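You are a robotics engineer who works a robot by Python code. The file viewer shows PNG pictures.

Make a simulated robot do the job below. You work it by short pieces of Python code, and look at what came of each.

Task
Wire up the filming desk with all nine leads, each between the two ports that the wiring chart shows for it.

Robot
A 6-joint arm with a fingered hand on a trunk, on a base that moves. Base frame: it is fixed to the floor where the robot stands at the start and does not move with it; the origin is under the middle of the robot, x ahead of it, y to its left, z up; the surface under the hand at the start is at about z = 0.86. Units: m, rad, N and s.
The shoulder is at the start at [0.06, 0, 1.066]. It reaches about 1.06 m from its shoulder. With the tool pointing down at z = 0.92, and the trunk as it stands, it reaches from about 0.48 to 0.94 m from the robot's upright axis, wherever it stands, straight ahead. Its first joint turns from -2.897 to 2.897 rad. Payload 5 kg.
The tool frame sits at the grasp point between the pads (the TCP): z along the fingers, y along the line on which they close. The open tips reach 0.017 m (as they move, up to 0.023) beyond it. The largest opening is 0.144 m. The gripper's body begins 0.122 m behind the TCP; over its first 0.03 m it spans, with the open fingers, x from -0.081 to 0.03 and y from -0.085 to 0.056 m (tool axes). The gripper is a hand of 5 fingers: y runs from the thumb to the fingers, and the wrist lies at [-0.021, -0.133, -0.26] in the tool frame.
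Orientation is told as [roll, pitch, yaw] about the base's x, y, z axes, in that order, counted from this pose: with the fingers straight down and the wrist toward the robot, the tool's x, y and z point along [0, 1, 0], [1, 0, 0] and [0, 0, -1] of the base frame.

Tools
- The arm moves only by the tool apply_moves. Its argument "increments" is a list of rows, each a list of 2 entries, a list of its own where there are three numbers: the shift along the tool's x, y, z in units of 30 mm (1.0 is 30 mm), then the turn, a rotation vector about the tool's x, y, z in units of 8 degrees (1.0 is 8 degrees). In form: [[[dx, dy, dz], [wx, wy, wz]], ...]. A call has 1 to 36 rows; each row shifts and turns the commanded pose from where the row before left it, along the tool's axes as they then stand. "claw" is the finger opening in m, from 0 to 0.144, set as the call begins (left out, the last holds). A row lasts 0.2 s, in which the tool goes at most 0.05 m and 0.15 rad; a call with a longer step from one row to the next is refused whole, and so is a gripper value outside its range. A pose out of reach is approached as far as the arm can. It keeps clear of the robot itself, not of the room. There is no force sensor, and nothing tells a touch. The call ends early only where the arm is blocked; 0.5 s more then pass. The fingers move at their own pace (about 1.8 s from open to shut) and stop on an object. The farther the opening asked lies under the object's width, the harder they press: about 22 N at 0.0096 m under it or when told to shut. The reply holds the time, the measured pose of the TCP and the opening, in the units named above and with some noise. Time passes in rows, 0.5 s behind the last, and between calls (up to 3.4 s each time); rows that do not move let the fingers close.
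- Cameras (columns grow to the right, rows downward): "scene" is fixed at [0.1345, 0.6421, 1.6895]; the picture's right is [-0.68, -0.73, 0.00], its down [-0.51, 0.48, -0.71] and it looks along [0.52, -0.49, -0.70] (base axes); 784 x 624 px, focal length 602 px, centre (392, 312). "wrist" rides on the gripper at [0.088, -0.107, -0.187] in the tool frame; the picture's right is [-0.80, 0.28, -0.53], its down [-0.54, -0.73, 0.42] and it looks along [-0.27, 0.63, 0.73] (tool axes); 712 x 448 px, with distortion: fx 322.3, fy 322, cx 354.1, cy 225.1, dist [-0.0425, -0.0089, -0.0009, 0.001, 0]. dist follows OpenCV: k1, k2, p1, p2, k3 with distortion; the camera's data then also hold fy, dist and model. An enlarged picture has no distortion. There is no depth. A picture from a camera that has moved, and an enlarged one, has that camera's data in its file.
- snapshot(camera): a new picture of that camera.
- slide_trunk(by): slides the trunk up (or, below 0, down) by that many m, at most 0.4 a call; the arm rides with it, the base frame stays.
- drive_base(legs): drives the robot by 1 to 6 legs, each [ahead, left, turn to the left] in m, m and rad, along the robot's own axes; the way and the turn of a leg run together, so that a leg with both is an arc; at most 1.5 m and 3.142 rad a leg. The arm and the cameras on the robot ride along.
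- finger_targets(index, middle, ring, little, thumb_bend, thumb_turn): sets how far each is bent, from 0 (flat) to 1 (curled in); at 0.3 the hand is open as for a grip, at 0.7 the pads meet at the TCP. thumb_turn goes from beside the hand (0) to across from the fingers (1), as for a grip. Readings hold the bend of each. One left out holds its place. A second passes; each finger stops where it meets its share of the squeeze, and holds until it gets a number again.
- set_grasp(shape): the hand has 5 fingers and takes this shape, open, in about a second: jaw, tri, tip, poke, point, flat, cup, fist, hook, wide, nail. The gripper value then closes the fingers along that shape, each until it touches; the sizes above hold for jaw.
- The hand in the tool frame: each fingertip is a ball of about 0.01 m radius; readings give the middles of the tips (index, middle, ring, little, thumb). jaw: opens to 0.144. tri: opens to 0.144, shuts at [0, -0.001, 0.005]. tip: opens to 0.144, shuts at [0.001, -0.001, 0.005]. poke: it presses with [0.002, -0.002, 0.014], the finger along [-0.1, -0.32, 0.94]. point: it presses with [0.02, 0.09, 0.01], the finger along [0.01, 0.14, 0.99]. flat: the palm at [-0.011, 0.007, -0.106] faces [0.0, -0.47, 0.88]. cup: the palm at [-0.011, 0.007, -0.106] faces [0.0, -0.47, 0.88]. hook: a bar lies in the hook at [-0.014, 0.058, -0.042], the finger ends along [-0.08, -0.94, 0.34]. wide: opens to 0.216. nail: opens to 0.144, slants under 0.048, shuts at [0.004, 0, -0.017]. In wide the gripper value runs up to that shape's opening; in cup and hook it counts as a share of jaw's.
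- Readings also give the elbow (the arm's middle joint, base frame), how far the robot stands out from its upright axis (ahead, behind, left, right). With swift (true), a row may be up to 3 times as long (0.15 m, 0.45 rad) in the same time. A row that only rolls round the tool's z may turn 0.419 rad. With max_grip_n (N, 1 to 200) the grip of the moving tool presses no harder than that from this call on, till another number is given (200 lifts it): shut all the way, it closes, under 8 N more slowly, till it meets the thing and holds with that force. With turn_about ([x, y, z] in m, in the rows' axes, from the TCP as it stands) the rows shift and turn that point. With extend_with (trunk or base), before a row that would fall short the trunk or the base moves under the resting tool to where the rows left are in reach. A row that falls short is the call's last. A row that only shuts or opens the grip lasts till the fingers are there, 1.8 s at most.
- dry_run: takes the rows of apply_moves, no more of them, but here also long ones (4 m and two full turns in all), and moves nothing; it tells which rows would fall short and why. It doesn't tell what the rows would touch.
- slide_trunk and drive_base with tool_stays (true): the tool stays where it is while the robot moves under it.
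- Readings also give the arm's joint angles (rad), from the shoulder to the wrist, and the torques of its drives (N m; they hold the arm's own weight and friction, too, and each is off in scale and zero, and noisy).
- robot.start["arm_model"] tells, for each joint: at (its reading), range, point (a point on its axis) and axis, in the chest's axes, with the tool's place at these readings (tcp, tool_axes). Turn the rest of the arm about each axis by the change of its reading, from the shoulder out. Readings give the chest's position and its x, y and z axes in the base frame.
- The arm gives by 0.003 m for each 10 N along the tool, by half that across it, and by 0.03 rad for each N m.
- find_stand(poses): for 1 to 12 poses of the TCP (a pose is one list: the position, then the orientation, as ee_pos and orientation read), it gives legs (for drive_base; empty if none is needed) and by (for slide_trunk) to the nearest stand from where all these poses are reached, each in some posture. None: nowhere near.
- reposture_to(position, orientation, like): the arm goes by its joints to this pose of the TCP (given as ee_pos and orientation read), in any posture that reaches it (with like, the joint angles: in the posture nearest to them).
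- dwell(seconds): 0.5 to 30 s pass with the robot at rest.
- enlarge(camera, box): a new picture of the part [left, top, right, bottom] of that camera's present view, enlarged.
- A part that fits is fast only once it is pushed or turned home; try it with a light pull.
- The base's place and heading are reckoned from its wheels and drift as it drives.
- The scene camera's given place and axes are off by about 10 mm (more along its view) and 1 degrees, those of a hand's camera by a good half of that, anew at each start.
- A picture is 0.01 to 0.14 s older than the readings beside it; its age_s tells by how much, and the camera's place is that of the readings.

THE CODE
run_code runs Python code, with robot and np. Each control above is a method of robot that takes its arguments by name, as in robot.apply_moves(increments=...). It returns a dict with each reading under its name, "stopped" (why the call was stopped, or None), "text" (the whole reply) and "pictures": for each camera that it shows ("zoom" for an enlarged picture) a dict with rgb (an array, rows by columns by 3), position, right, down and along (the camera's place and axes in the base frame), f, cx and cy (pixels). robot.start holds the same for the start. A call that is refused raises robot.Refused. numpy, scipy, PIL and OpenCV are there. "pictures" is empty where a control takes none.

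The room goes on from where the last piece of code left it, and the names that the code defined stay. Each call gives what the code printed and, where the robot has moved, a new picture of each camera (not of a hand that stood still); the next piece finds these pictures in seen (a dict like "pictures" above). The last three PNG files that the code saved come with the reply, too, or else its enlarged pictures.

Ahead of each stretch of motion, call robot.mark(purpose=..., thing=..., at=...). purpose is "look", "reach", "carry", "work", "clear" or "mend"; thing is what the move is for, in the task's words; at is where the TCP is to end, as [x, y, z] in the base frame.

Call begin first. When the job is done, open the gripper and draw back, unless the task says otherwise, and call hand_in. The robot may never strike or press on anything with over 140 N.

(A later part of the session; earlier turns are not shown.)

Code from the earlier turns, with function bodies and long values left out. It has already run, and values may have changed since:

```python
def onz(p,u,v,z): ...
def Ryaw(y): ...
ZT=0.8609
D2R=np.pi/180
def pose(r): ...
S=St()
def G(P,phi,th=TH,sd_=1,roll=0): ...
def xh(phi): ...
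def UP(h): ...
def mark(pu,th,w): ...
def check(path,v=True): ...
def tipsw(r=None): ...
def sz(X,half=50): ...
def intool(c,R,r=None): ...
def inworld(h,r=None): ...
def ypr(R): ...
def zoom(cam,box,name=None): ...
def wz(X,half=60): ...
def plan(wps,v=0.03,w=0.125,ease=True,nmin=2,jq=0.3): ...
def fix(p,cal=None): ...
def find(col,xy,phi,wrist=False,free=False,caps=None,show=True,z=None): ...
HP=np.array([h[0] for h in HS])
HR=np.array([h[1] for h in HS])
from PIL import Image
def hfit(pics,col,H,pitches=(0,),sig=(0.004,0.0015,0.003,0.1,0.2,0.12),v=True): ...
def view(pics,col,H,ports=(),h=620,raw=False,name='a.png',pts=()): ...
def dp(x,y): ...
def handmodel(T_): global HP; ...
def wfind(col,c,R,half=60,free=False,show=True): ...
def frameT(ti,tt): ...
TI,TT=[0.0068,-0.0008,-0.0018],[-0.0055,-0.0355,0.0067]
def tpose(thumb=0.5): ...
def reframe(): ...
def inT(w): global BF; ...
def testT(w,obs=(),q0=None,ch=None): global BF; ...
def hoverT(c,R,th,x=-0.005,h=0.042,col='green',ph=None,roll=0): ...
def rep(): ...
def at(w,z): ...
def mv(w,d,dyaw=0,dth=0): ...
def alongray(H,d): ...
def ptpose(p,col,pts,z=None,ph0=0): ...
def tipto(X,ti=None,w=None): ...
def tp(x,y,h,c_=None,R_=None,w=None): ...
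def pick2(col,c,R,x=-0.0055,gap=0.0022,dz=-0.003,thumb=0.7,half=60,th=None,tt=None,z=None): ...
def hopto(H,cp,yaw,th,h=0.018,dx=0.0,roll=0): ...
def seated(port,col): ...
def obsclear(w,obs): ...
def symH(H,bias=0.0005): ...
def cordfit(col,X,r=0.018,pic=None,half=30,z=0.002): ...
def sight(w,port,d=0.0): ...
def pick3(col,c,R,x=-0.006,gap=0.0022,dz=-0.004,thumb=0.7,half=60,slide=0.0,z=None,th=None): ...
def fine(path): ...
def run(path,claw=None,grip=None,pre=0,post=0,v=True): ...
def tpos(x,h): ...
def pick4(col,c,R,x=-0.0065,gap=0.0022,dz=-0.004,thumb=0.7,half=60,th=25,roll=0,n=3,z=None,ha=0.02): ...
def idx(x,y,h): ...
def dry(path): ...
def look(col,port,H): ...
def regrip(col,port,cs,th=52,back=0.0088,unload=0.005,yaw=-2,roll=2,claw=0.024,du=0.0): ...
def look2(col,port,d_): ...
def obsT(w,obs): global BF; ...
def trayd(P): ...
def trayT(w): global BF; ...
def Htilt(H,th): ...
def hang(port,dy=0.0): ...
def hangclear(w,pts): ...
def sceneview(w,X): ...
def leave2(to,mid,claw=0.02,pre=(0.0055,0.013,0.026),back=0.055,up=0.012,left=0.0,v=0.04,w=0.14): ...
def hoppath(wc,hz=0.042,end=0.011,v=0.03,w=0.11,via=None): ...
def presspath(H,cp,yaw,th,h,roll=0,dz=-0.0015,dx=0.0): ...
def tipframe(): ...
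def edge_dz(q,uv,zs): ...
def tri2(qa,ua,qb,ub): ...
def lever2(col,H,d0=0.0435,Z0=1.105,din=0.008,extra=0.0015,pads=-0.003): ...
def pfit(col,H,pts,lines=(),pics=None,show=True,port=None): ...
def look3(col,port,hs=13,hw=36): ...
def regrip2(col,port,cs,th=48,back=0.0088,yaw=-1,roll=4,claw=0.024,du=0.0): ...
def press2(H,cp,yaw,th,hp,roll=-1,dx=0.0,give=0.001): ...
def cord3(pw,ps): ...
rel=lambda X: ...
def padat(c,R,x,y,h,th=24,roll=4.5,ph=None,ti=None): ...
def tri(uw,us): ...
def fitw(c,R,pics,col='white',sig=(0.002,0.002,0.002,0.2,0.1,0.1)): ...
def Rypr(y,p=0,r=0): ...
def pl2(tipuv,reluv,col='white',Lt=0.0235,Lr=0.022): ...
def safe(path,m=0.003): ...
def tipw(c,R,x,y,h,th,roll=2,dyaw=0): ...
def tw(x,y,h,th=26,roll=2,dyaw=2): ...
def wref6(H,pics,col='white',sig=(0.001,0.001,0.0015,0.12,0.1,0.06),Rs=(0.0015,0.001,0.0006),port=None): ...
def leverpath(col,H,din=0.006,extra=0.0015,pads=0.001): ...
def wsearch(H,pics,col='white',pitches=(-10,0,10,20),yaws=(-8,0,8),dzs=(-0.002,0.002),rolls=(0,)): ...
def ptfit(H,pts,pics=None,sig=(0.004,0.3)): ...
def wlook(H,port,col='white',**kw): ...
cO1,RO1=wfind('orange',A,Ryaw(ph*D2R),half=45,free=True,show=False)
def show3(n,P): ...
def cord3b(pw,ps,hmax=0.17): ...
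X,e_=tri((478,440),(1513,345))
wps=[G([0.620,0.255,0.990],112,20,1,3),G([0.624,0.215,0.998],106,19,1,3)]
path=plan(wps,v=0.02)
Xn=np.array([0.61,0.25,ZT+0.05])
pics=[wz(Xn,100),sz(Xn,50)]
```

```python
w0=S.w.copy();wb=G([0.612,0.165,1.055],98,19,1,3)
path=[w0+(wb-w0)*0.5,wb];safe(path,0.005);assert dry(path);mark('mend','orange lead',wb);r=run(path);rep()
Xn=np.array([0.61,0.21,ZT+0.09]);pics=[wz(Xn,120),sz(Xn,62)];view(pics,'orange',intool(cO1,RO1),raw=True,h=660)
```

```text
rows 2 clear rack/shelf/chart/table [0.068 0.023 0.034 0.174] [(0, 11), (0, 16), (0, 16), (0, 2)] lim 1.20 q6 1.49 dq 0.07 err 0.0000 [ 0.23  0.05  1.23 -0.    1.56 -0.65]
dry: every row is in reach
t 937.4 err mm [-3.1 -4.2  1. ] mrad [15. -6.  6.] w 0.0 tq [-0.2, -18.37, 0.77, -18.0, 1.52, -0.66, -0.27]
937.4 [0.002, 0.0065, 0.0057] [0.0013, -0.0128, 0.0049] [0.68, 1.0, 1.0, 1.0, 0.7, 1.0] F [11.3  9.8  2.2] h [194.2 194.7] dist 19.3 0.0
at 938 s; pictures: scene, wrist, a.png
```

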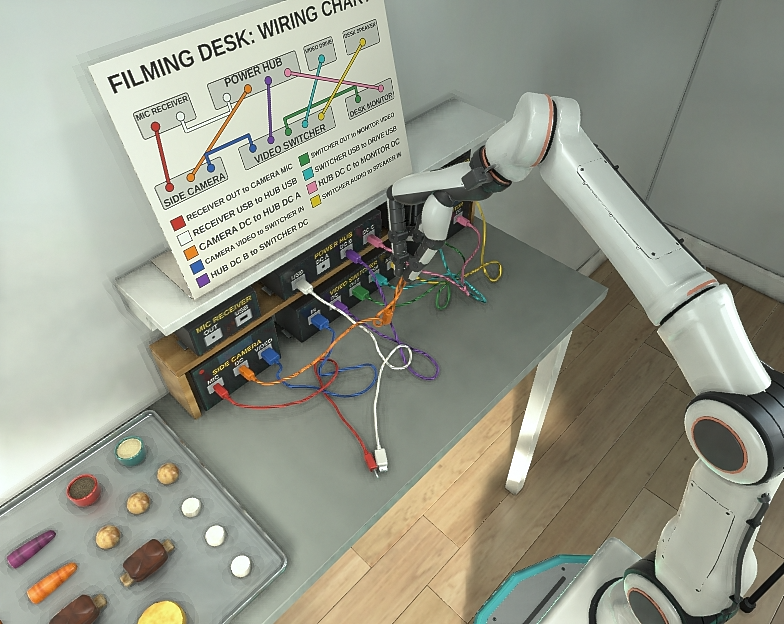

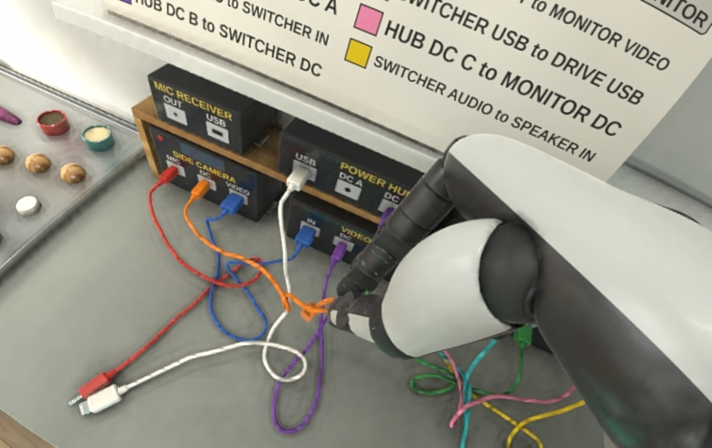

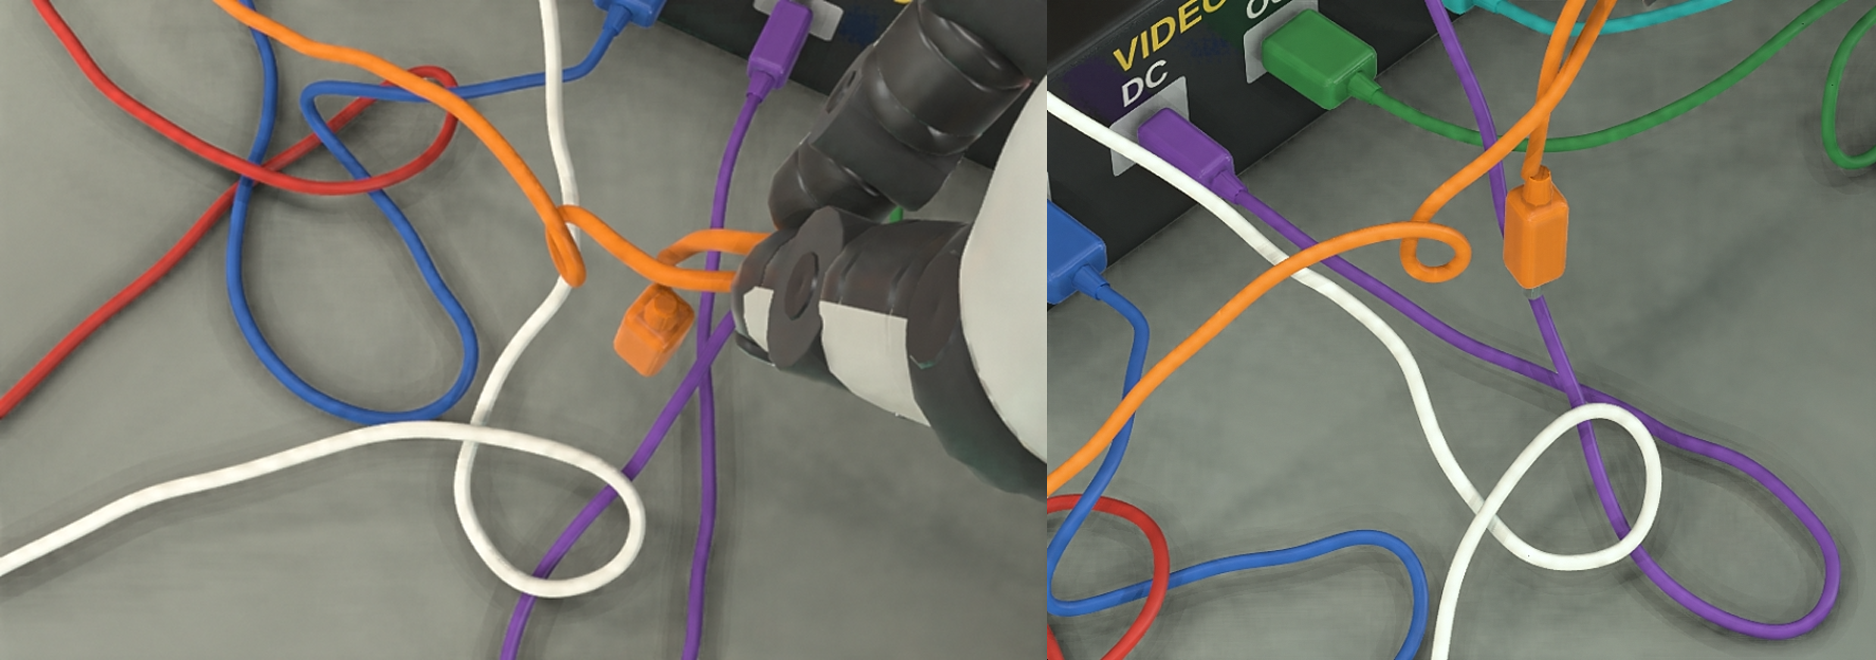

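```python
Xb,e_=tri((648,362),(1535,280));Xr,e2=tri((661,293),(1538,175));pn=tipsw()[[0,4]].mean(0);print(Xb-pn,e_,Xr-pn,e2)
wb=G([0.530,0.430,ZT+0.128],135,22,1,3)
path=plan([G([0.590,0.275,1.048],110,20,1,3),G([0.548,0.385,1.022],127,21,1,3),wb],v=0.03);safe(path,0.005);assert dry(path);mark('carry','orange lead',wb);r=run(path);rep()
Xn=np.array([0.53,0.43,ZT+0.05]);pics=[wz(Xn,120),sz(Xn,75)];view(pics,'orange',intool(cO1,RO1),raw=True,h=660)
```

```text
[ 0.0072  0.0207 -0.1102] 0.9239990690609148 [ 0.0058  0.0224 -0.0685] 2.3431894955045327
rows 12 clear rack/shelf/chart/table [0.081 0.036 0.046 0.136] [(0, 9), (0, 16), (0, 16), (11, 2)] lim 1.16 q6 1.50 dq 0.05 err 0.0000 [-0.23  0.06  1.4   0.17  1.5  -0.86]
dry: every row is in reach
t 941.5 err mm [-4.1 -2.3  3.9] mrad [12. -1.  9.] w 0.0 tq [-0.09, -18.63, 0.61, -17.56, 2.28, -0.15, -0.14]
941.5 [0.002, 0.0065, 0.0057] [0.0013, -0.0128, 0.0049] [0.68, 1.0, 1.0, 1.0, 0.7, 1.0] F [ 4.8 15.9  2.7] h [131.4 131.8] dist 19.3 0.0
at 942 s; pictures: scene, wrist, a.png
```

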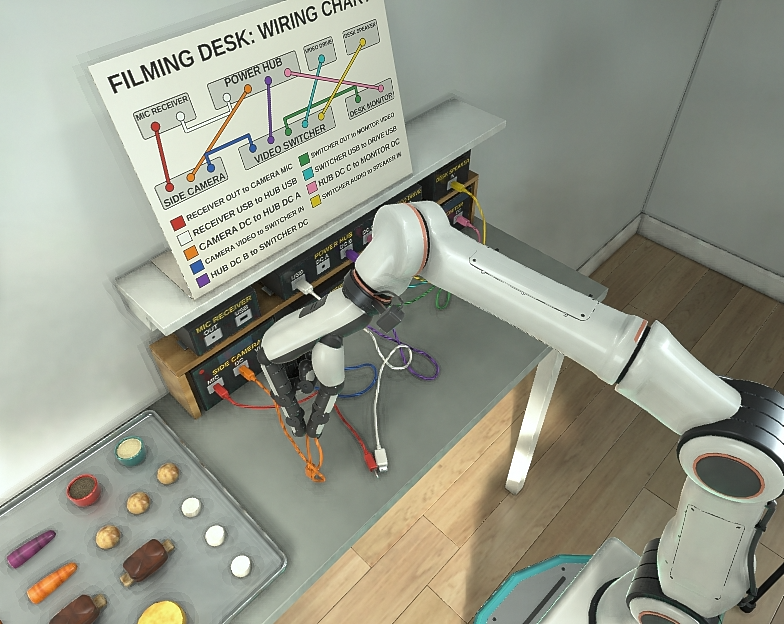

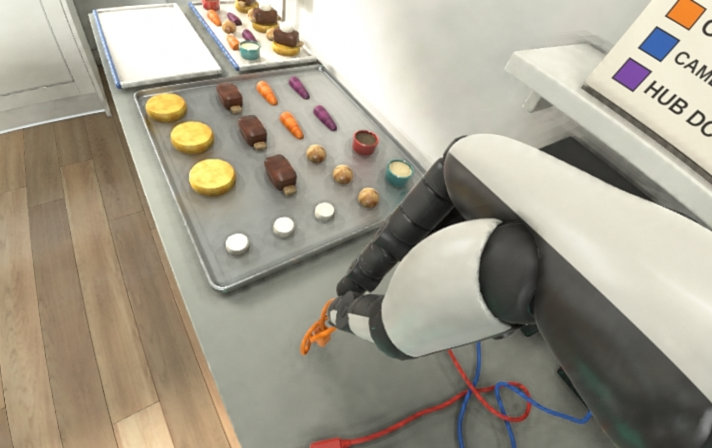

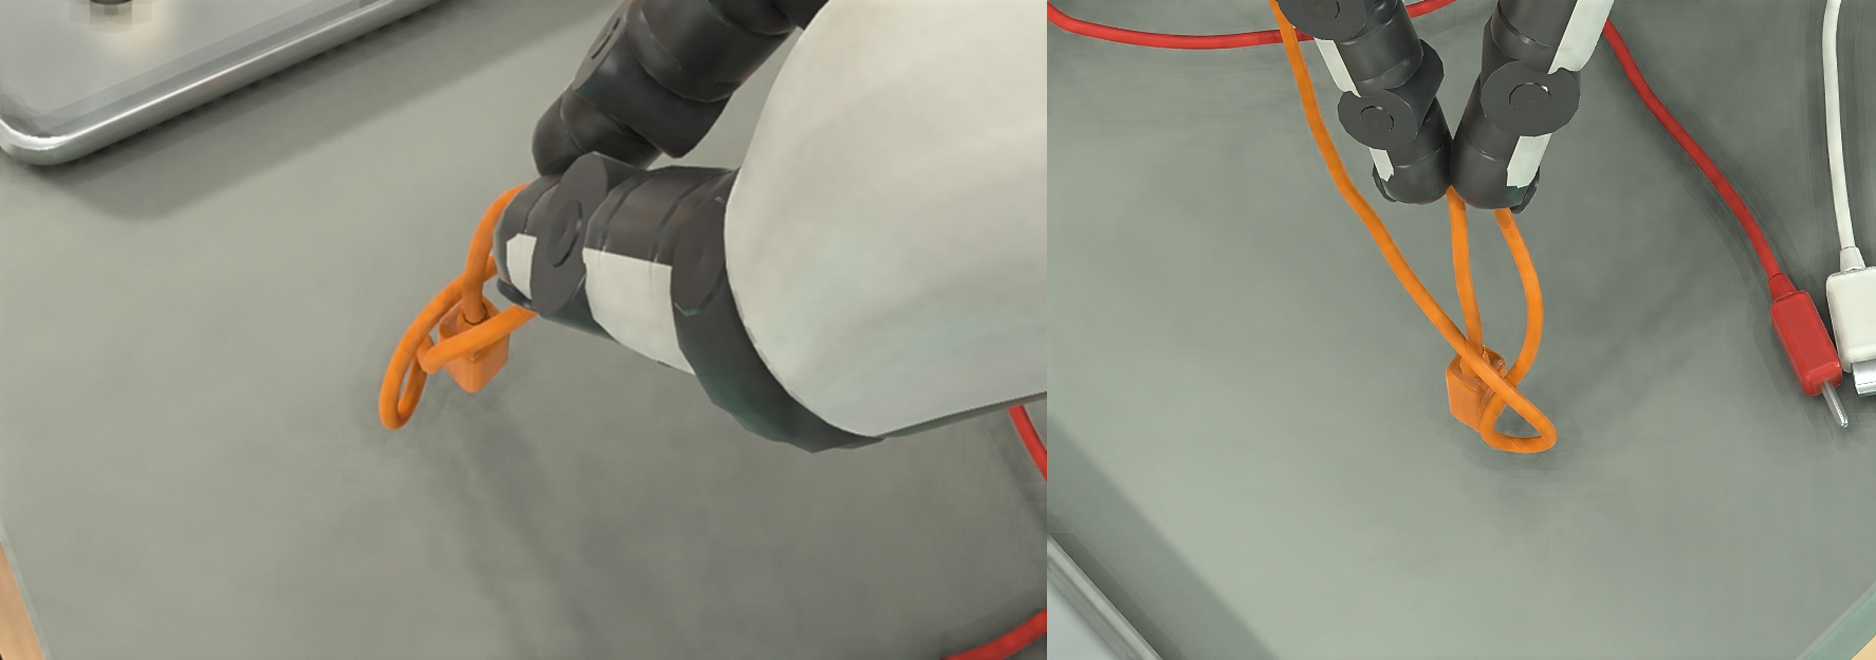

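```python
wb=G([0.592,0.372,ZT+0.130],-18,24,1,4)
path=plan([G([0.560,0.412,ZT+0.140],80,21,1,3),G([0.580,0.388,ZT+0.140],25,22,1,3),wb],v=0.03,w=0.135);safe(path,0.005);assert dry(path);mark('carry','orange lead',wb);r=run(path);rep()
Xn=np.array([0.58,0.39,ZT+0.05]);pics=[wz(Xn,130),sz(Xn,85)];view(pics,'orange',intool(cO1,RO1),raw=True,h=660)
```

```text
rows 23 clear rack/shelf/chart/table [0.107 0.075 0.083 0.138] [(0, 15), (0, 15), (22, 18), (22, 2)] lim -0.31 q6 1.14 dq 0.29 err 0.0333 [-0.71  0.54  0.75 -2.32  3.17  0.89]
Traceback (most recent call last):
  File "code610", line 2, in <module>
    path=plan([G([0.560,0.412,ZT+0.140],80,21,1,3),G([0.580,0.388,ZT+0.140],25,22,1,3),wb],v=0.03,w=0.135);safe(path,0.005);assert dry(path);mark('carry','orange lead',wb);r=run(path);rep()
                                                                                                           ~~~~^^^^^^^^^^^^
  File "code556", line 3, in safe
    if b[:3].min()<m or b[3]<-0.002 or lim<0 or err>0.002: raise RuntimeError('unsafe')
                                                           ^^^^^^^^^^^^^^^^^^^^^^^^^^^^
RuntimeError: unsafe
at 942 s; pictures: none, as the robot has not moved
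```

```python
for ph,th,ro in((-10,34,10),(-5,32,10),(0,30,8),(-15,36,12)):
    wb=G([0.592,0.372,ZT+0.130],ph,th,1,ro);print(ph,th,ro,end=' ')
    check(plan([G([0.560,0.412,ZT+0.140],80,21,1,3),G([0.580,0.388,ZT+0.140],25,25,1,5),wb,G([0.56,0.38,ZT+0.085],ph,th-4,1,ro),G([0.505,0.385,ZT+0.02],ph,24,1,ro)],v=0.03,w=0.135))
```

```text
-10 34 10 rows 26 clear rack/shelf/chart/table [0.107 0.075 0.091 0.025] [(0, 15), (0, 15), (0, 15), (25, 2)] lim 0.53 q6 1.14 dq 0.21 err 0.0000 [-0.82  0.14  1.54 -1.33  2.18  2.  ]
-5 32 10 rows 25 clear rack/shelf/chart/table [0.107 0.075 0.091 0.025] [(0, 15), (0, 15), (0, 15), (24, 2)] lim 0.62 q6 1.14 dq 0.22 err 0.0000 [-0.82  0.1   1.59 -1.3   2.1   1.98]
0 30 8 rows 25 clear rack/shelf/chart/table [0.107 0.075 0.091 0.026] [(0, 15), (0, 15), (0, 15), (24, 2)] lim 0.66 q6 1.14 dq 0.21 err 0.0000 [-0.83  0.08  1.63 -1.31  2.05  1.94]
-15 36 12 rows 27 clear rack/shelf/chart/table [0.107 0.075 0.091 0.023] [(0, 15), (0, 15), (0, 15), (26, 2)] lim 0.47 q6 1.14 dq 0.21 err 0.0000 [-0.8   0.16  1.51 -1.31  2.22  2.05]
at 942 s; pictures: none, as the robot has not moved
```

```python
wb=G([0.592,0.372,ZT+0.130],-10,33,1,10)
path=plan([G([0.560,0.412,ZT+0.140],80,21,1,3),G([0.580,0.388,ZT+0.140],25,25,1,5),wb],v=0.03,w=0.135);safe(path,0.005);assert dry(path);mark('carry','orange lead',wb);r=run(path);rep()
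Xn=np.array([0.58,0.39,ZT+0.05]);pics=[wz(Xn,130),sz(Xn,85)];view(pics,'orange',intool(cO1,RO1),raw=True,h=660)
```

```text
rows 21 clear rack/shelf/chart/table [0.107 0.075 0.091 0.133] [(0, 15), (0, 15), (0, 15), (20, 2)] lim 0.51 q6 1.14 dq 0.22 err 0.0000 [-0.74  0.29  1.15 -1.6   2.35  1.75]
dry: every row is in reach
t 946.3 err mm [-3.   0.6  4.4] mrad [15. -3.  6.] w 0.0 tq [0.52, -21.09, 0.87, -15.86, -2.62, -1.39, -0.28]
946.3 [0.002, 0.0051, 0.0066] [-0.0002, -0.0127, 0.0054] [0.68, 1.0, 1.0, 1.0, 0.7, 1.0] F [ 5.1  0.8 -2.1] h [132.2 134.9] dist 18.0 0.0
at 946 s; pictures: scene, wrist, a.png
```

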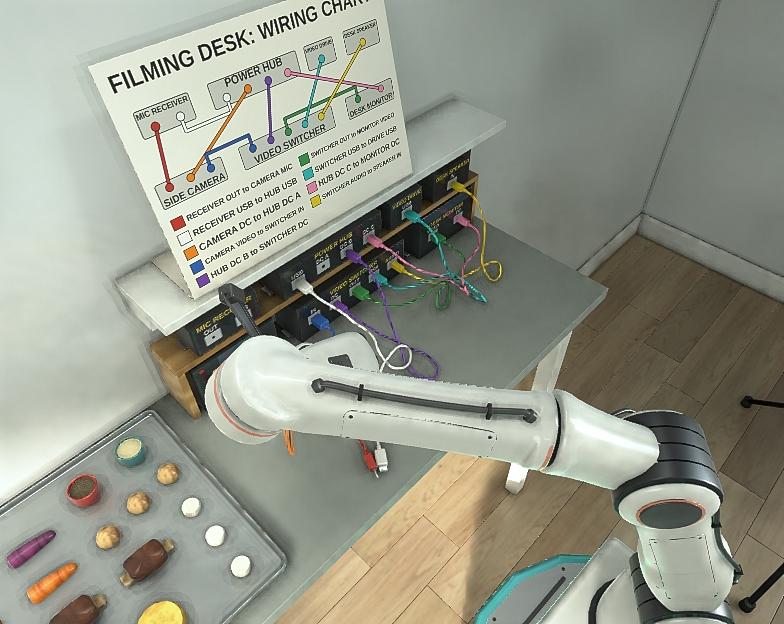

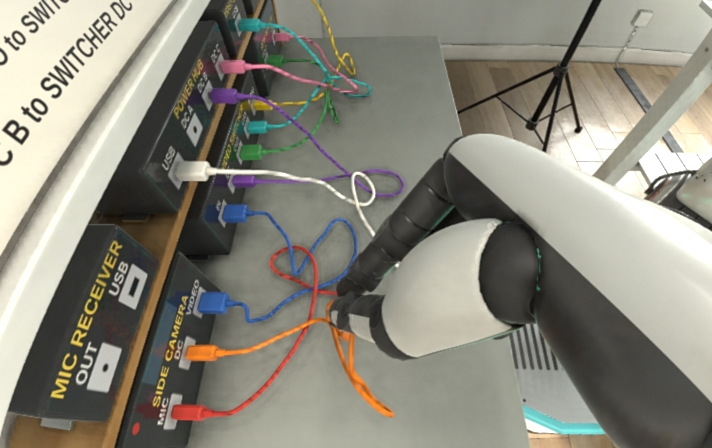

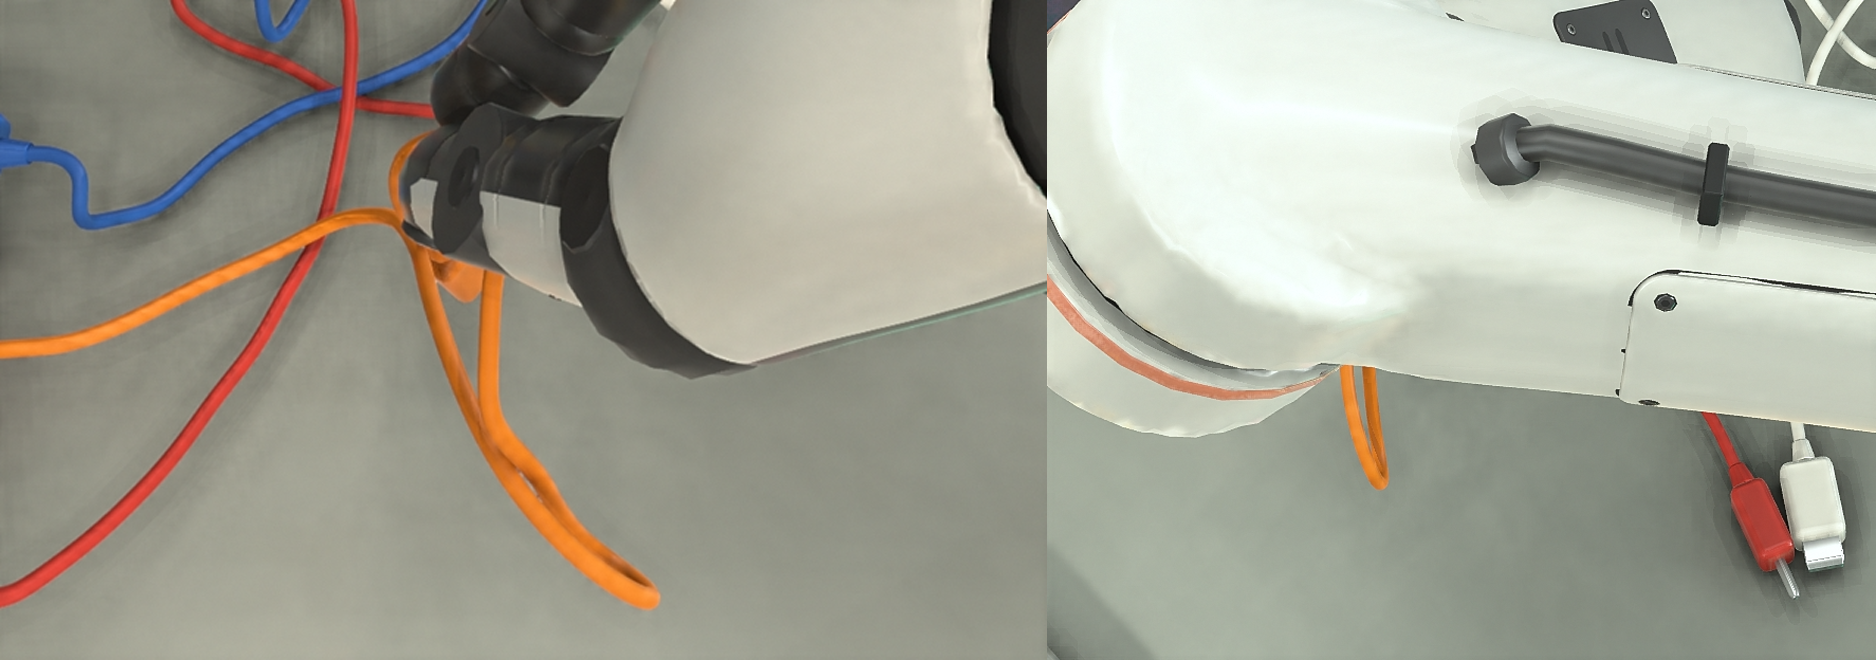

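```python
q=fix(S.pics[0]);Xb=onz(q,*dp(462,295)[1],ZT+0.022);pn=tipsw()[[0,4]].mean(0);print(Xb,Xb-pn)
N=np.array([0.604,0.350]);off=(Xb-pn)[:2];a=xh(-24)[:2];P0=N-off
def lw(P,h,th,ph=-12): return G(np.r_[P,ZT+h],ph,th,1,10)
wps=[lw(P0,0.124,32),lw(P0-0.012*a,0.108,31),lw(N-0.058*a,0.083,29),lw(N-0.090*a,0.052,26),lw(N-0.114*a,0.022,24)]
path=plan(wps,v=0.018);safe(path,0.005);assert dry(path);mark('carry','orange lead',wps[-1]);r=run(path);rep()
Xn=np.array([0.56,0.38,ZT+0.01]);pics=[wz(Xn,130),sz(Xn,85)];view(pics,'orange',intool(cO1,RO1),raw=True,h=660)
```

```text
[0.5966 0.3789 0.8832] [ 0.0069  0.0036 -0.1115]
rows 12 clear rack/shelf/chart/table [0.131 0.116 0.125 0.027] [(1, 1), (1, 6), (1, 18), (11, 2)] lim 0.52 q6 2.24 dq 0.05 err 0.0000 [-0.84  0.17  1.5  -1.35  2.24  2.  ]
dry: every row is in reach
t 949.1 err mm [-2.6  0.   3.6] mrad [ 15. -10.   7.] w 0.0 tq [0.05, -18.9, 0.75, -15.88, -2.04, -0.37, -0.29]
949.1 [0.002, 0.0051, 0.0066] [-0.0002, -0.0127, 0.0054] [0.68, 1.0, 1.0, 1.0, 0.7, 1.0] F [ 0.7  0.1 -4.1] h [23.3 26.2] dist 18.0 0.0
at 949 s; pictures: scene, wrist, a.png
```

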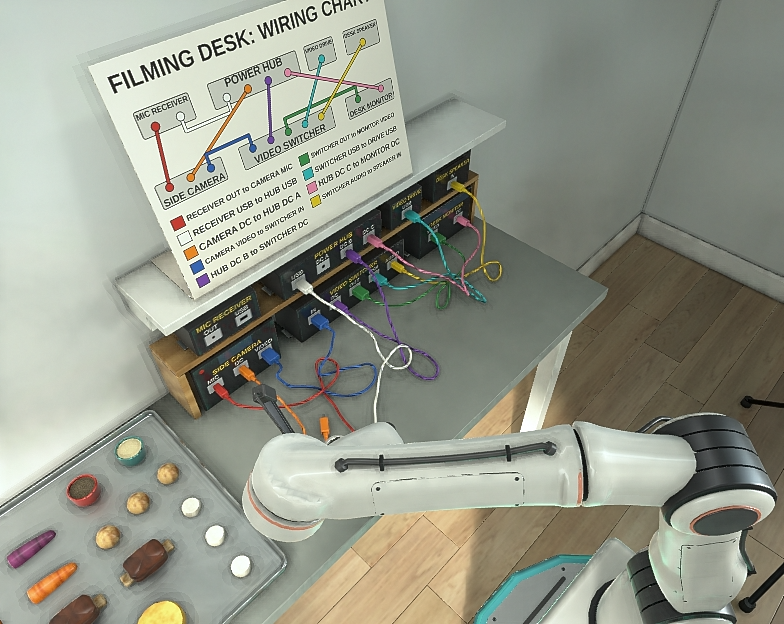

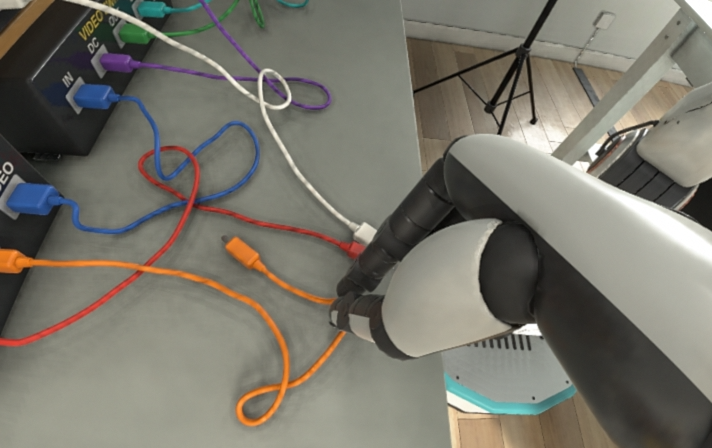

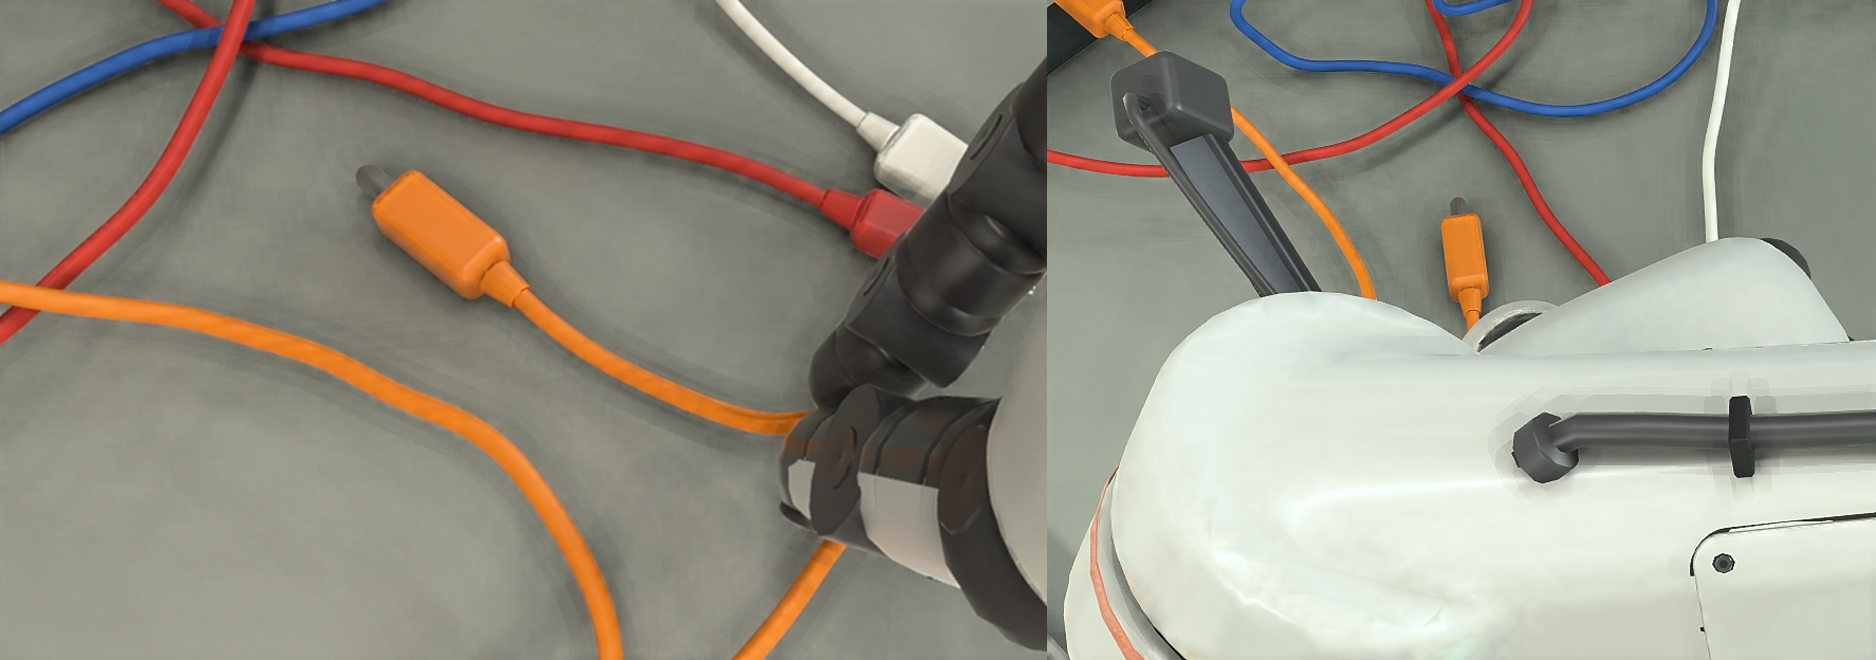

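```python
q=fix(S.pics[1]);A=onz(q,*dp(1464,250)[1],ZT+0.008);print(A)
cO1,RO1=find('orange',A[:2],-42,wrist=True)
wh=hoverT(cO1,RO1,24,col='orange',h=0.045,x=-0.008,roll=3);testT(wh);testT(hoverT(cO1,RO1,24,col='orange',h=0.011,x=-0.008,roll=4.5));print(wh,inT(wh),S.w)
```

```text
[0.5848 0.3601 0.8692]
orange [0.5833 0.3613 0.8677] [-32.9  -0.3  -0. ] d 0.162
[-33.  24.   1.   3.] clear [0.136 0.095 0.104 0.041] [ 5 18 18  2] q [-0.59  0.29  1.26 -1.16  2.3   2.25] e 0.000 obs []
[-33.  24.   1.   4.] clear [0.137 0.093 0.1   0.006] [ 5 18 18  2] q [-0.59  0.26  1.38 -1.03  2.12  2.39] e 0.000 obs []
[  0.5757   0.3643   0.9062 -32.9     24.       1.       3.    ] [  0.5659   0.3529   0.898  -43.157   20.0189   1.      24.8058] [  0.4999   0.3964   0.8832 -12.      24.       1.      10.    ]
at 949 s; pictures: a.png
```

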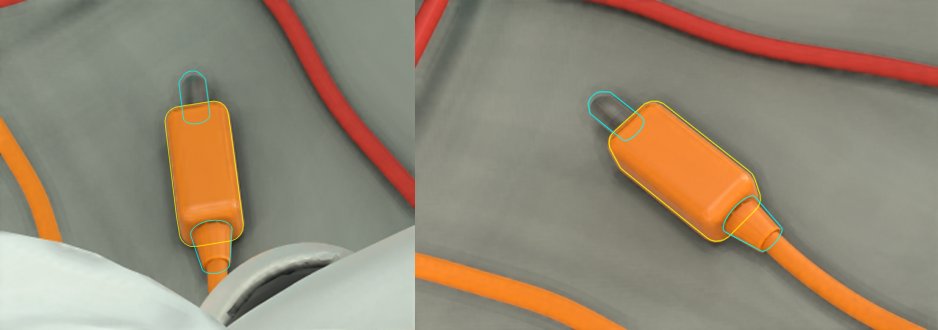

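```python
to=inT(wh);w0=S.w.copy();first=[w0,mv(w0,[0,0,6])];S.w=first[-1]
try: path=first+plan([mv(w0,[10,-6,26]),mv(to,[-8,5,6]),to],v=0.025)
finally: S.w=w0
safe(path);mark('reach','orange lead',to);r=run(path,claw=0.02,grip=10)
frameT(TI,TT);handmodel(True);tpose(0.55);cO1,RO1=wfind('orange',cO1,RO1,half=75)
```

```text
rows 11 clear rack/shelf/chart/table [0.15  0.095 0.104 0.027] [(10, 5), (10, 18), (10, 18), (0, 2)] lim 0.49 q6 2.24 dq 0.09 err 0.0000 [-0.59  0.29  1.26 -1.16  2.3   2.25]
t 952.5 err mm [-2.2  0.4  2.9] mrad [12.  0.  7.] w 0.0226 tq [-0.42, -22.61, 1.04, -15.41, -1.21, -0.17, -0.15]
t 953.8 [0.0059, 0.0009, -0.001] [-0.001, -0.0389, 0.0039]
fit d [ 0.3 -0.   0.5] [-0.6 -0.   0.2] +- [0.2 0.1 1.3] [0.9 1.1 0.5] n [102, 56] rms 0.08
orange [0.5791 0.3634 0.8697] h 8.5 [-21.4  -0.4  -1. ]
tips in plug frame [[-10.6, -20.5, 36.7], [1.4, 17.2, 46.3]]
at 954 s; pictures: scene, wrist, a.png
```

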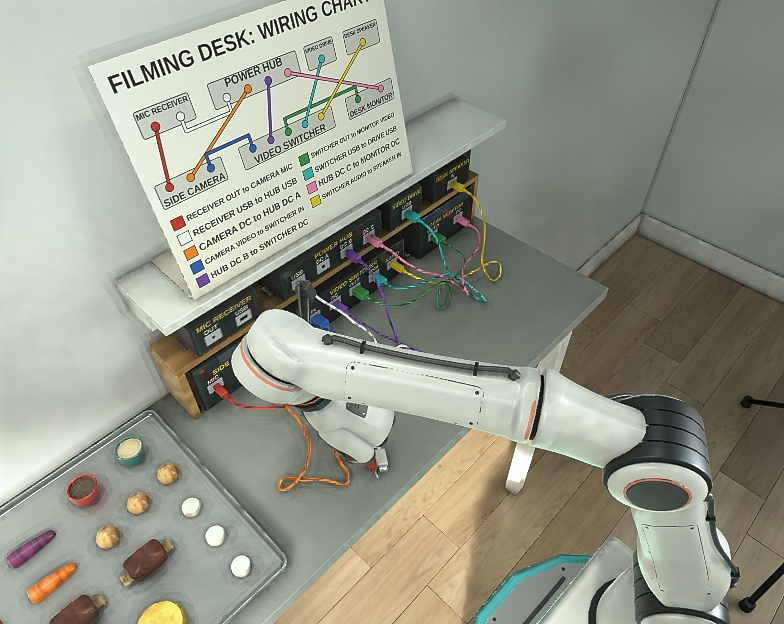

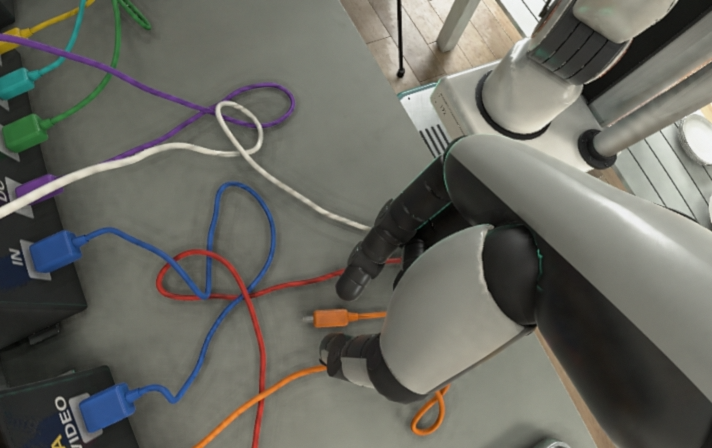

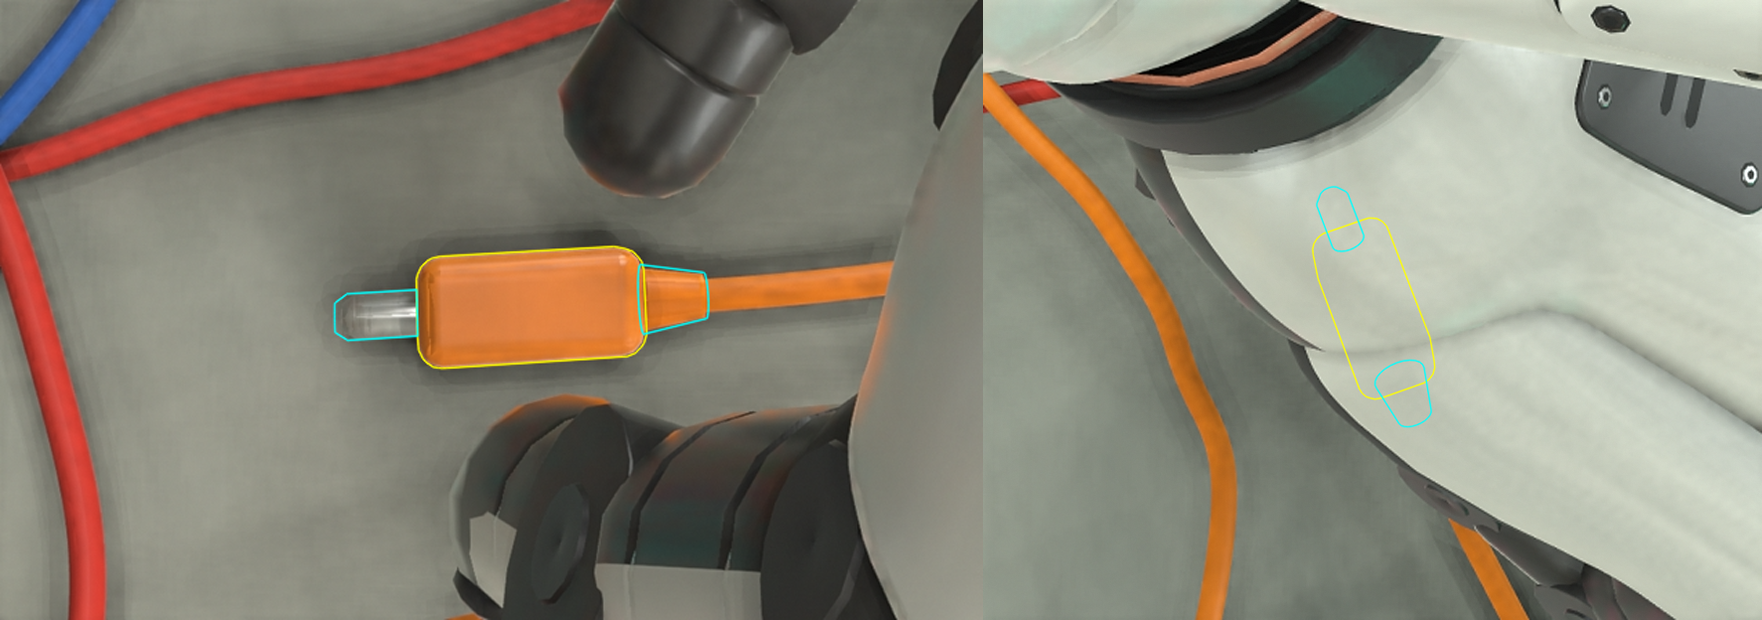

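```python
c=cO1.copy();c[2]=ZT+0.0066;R=Ryaw(ypr(RO1)[0]*D2R);S.thing='orange lead'
H=pick4('orange',c,R,x=-0.0085,dz=-0.004,th=24,roll=4.5)
```

```text
rows 7 clear rack/shelf/chart/table [ 0.138  0.091  0.098 -0.002] [(0, 5), (4, 18), (4, 18), (6, 2)] lim 0.65 q6 1.98 dq 0.08 err 0.0000 [-0.58  0.2   1.47 -0.98  1.98  2.29]
t 955.7 err mm [-3.8  0.8  2.7] mrad [15. -3.  9.] w 0.0215 tq [-0.04, -19.45, 0.84, -15.47, -1.38, -0.14, -0.28]
[ 1.1 -0.6 -2.5] [ 8.8 13.5] [0.0085, -0.0043, -0.0041]
957.0 [0.0081, -0.0019, -0.0031] [-0.0022, -0.0287, 0.0067] [0.74, 1.0, 1.0, 1.0, 0.69, 1.0] F [-0.1 -2.8 -7.4] h [9.4 9.2] dist 30.3 0.015
fit d [ 0.2 -0.1 -0.1] [0.1 0.  0.3] +- [0.2 0.2 1.1] [1.2 1.6 0.7] n [65, 61] rms 0.06
orange [0.5784 0.3632 0.8687] h 7.4 [-14.7   0.5  -0.8]
tips in plug frame (mm) [[-8.1, -14.4, 1.7], [-4.3, 15.7, 2.0]]
tilt 25.0
at 957 s; pictures: scene, wrist, a.png
```

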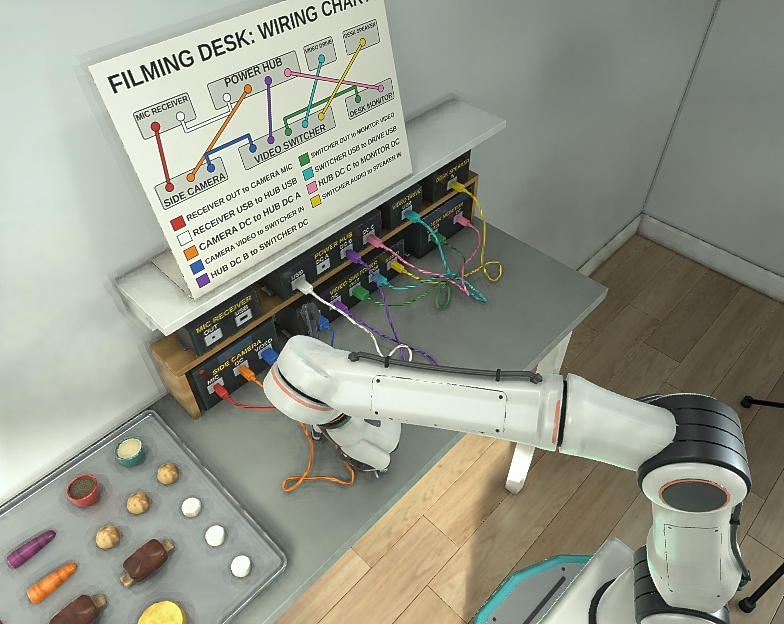

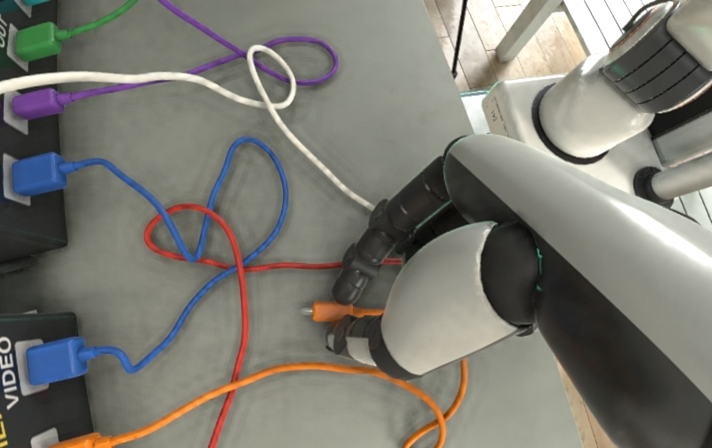

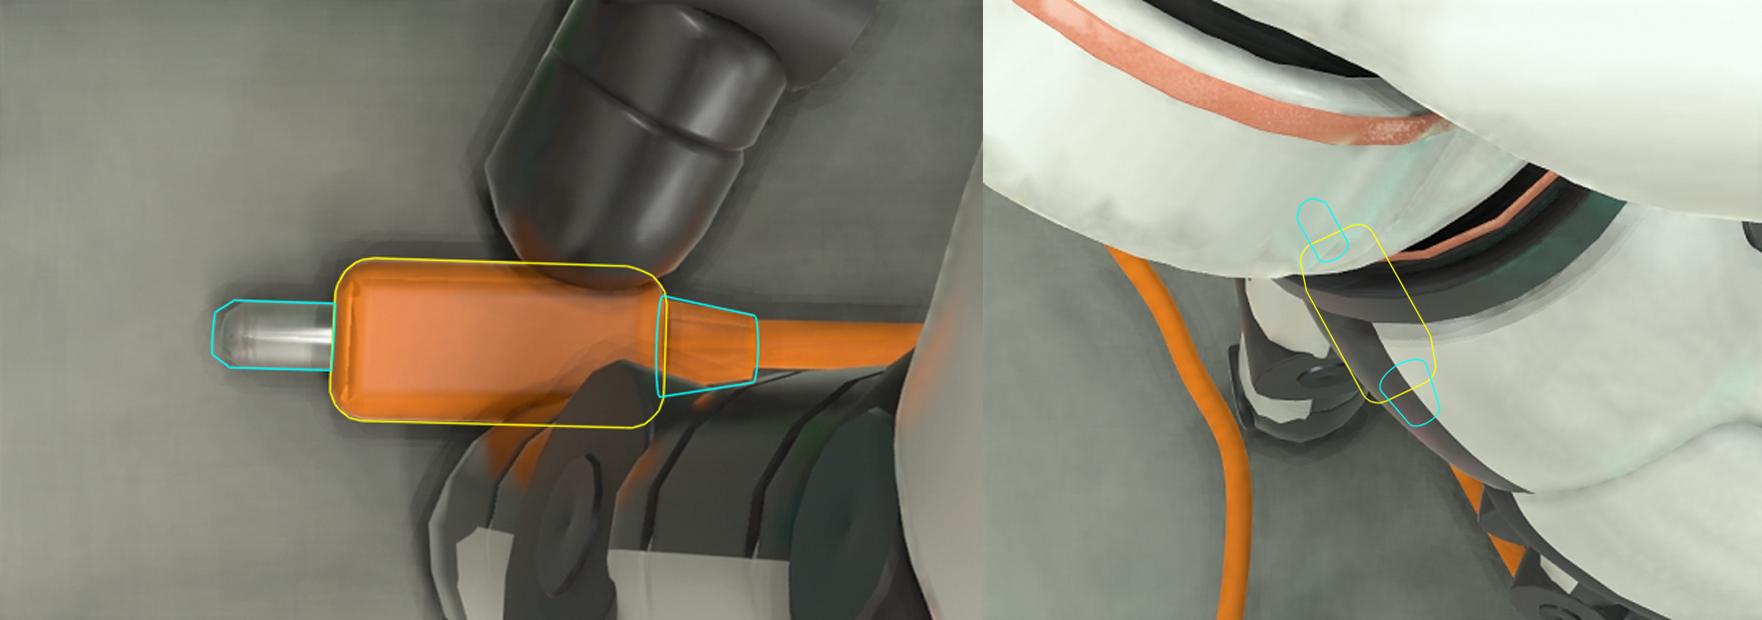

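```python
pw=zoom('wrist',[230,215,430,335]);q=fix(pw);im=pw['rgb'].astype(int);m=(im[...,0]>im[...,1]*2.0)&(im[...,0]>110)&(abs(im[...,1]-im[...,2])<22)
vv,uu=np.nonzero(m);sel=np.arange(0,len(uu),7);Pr=np.array([onz(q,u,v,ZT+0.002) for u,v in zip(uu[sel],vv[sel])]);Pr=Pr[(Pr[:,0]<0.62)&(Pr[:,0]>0.5)&(Pr[:,1]<0.345)]
for x0 in np.arange(0.51,0.62,0.01):
    k=abs(Pr[:,0]-x0)<0.003
    if k.sum()>3: print(round(x0,2),Pr[k,1].mean().round(4),k.sum())
Image.fromarray(pw['rgb']).save('a.png')
p_,R_=pose(S.last);print(((p_+HP@R_.T)[[2,9,10,11,12,13,14,15]]-[0,0,ZT]).round(3),HR[[2,9,10,11,12,13,14,15]])
```

```text
0.52 0.339 28
0.53 0.3369 75
0.57 0.3314 78
0.58 0.3302 79
0.59 0.3278 83
0.6 0.325 83
0.61 0.3231 81
[[0.552 0.337 0.011]
 [0.507 0.325 0.018]
 [0.529 0.356 0.037]
 [0.488 0.34  0.021]
 [0.51  0.37  0.038]
 [0.474 0.361 0.031]
 [0.494 0.384 0.044]
 [0.455 0.361 0.055]] [0.008  0.014  0.014  0.0135 0.0135 0.0135 0.0135 0.018 ]
at 957 s; pictures: a.png
```

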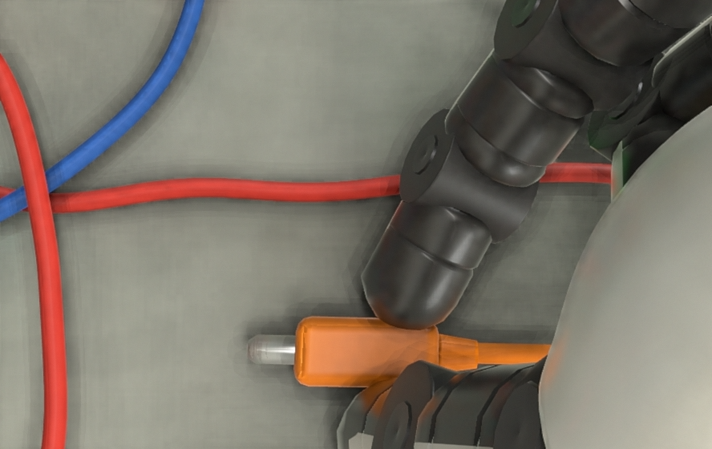

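```python
reframe();print(S.w);ped=np.array([0.582,0.3297,ZT])
wc=hopto(H,ped,-10,24,h=0.0095,roll=0);w0=S.w.copy();print(wc)
path=[mv(w0,[0,0,3]),mv(w0,[0,0,7]),mv(w0,[1,-2,16]),mv(w0,[5,-14,22]),mv(wc,[-1,4,19]),mv(wc,[0,0,12])];safe(path)
mark('carry','orange lead',wc);r=run(path);rep()
c,R=inworld(H);pics=[wz(c,60),sz(c,30)];H=hfit(pics[:1],'orange',H,pitches=(-3,3),sig=(0.002,0.002,0.001,0.2,0.08,0.12));view(pics,'orange',H,pts=[ped+UP(0.002),ped+np.array([0.018,-0.0047,0.002]),ped+np.array([0.028,-0.0066,0.002])])
```

```text
[  0.5747   0.3631   0.865  -22.4742  24.3847   1.      -1.4256]
[  0.582    0.3297   0.8707 -17.2018  24.       1.       0.    ]
rows 6 clear rack/shelf/chart/table [0.139 0.086 0.094 0.002] [(5, 18), (5, 18), (5, 18), (0, 9)] lim 0.72 q6 1.92 dq 0.09 err 0.0000 [-0.5   0.13  1.51 -0.95  1.92  2.15]
t 958.8 err mm [-3.2  1.1  3.7] mrad [16. -4. 10.] w 0.0152 tq [-1.06, -19.39, 0.87, -16.21, -1.54, -0.27, -0.23]
958.8 [0.008, 0.0102, 0.0029] [-0.003, -0.0179, 0.0059] [0.71, 1.0, 1.0, 1.0, 0.7, 1.0] F [ 1.7 -0.1 -1.5] h [14.7 21.4] dist 30.3 0.0152
starts [(0.75, [-5.6, -2.6, -10.1]), (0.75, [-5.1, 1.7, -10.3])]
plug [0.583  0.3223 0.8845] [ -5.1   1.7 -10.3] tilt in hand 25.9
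tips in plug frame (mm) [[-9.8, -13.3, -11.4], [-7.1, 14.5, 0.5]]
at 959 s; pictures: scene, wrist, a.png
```

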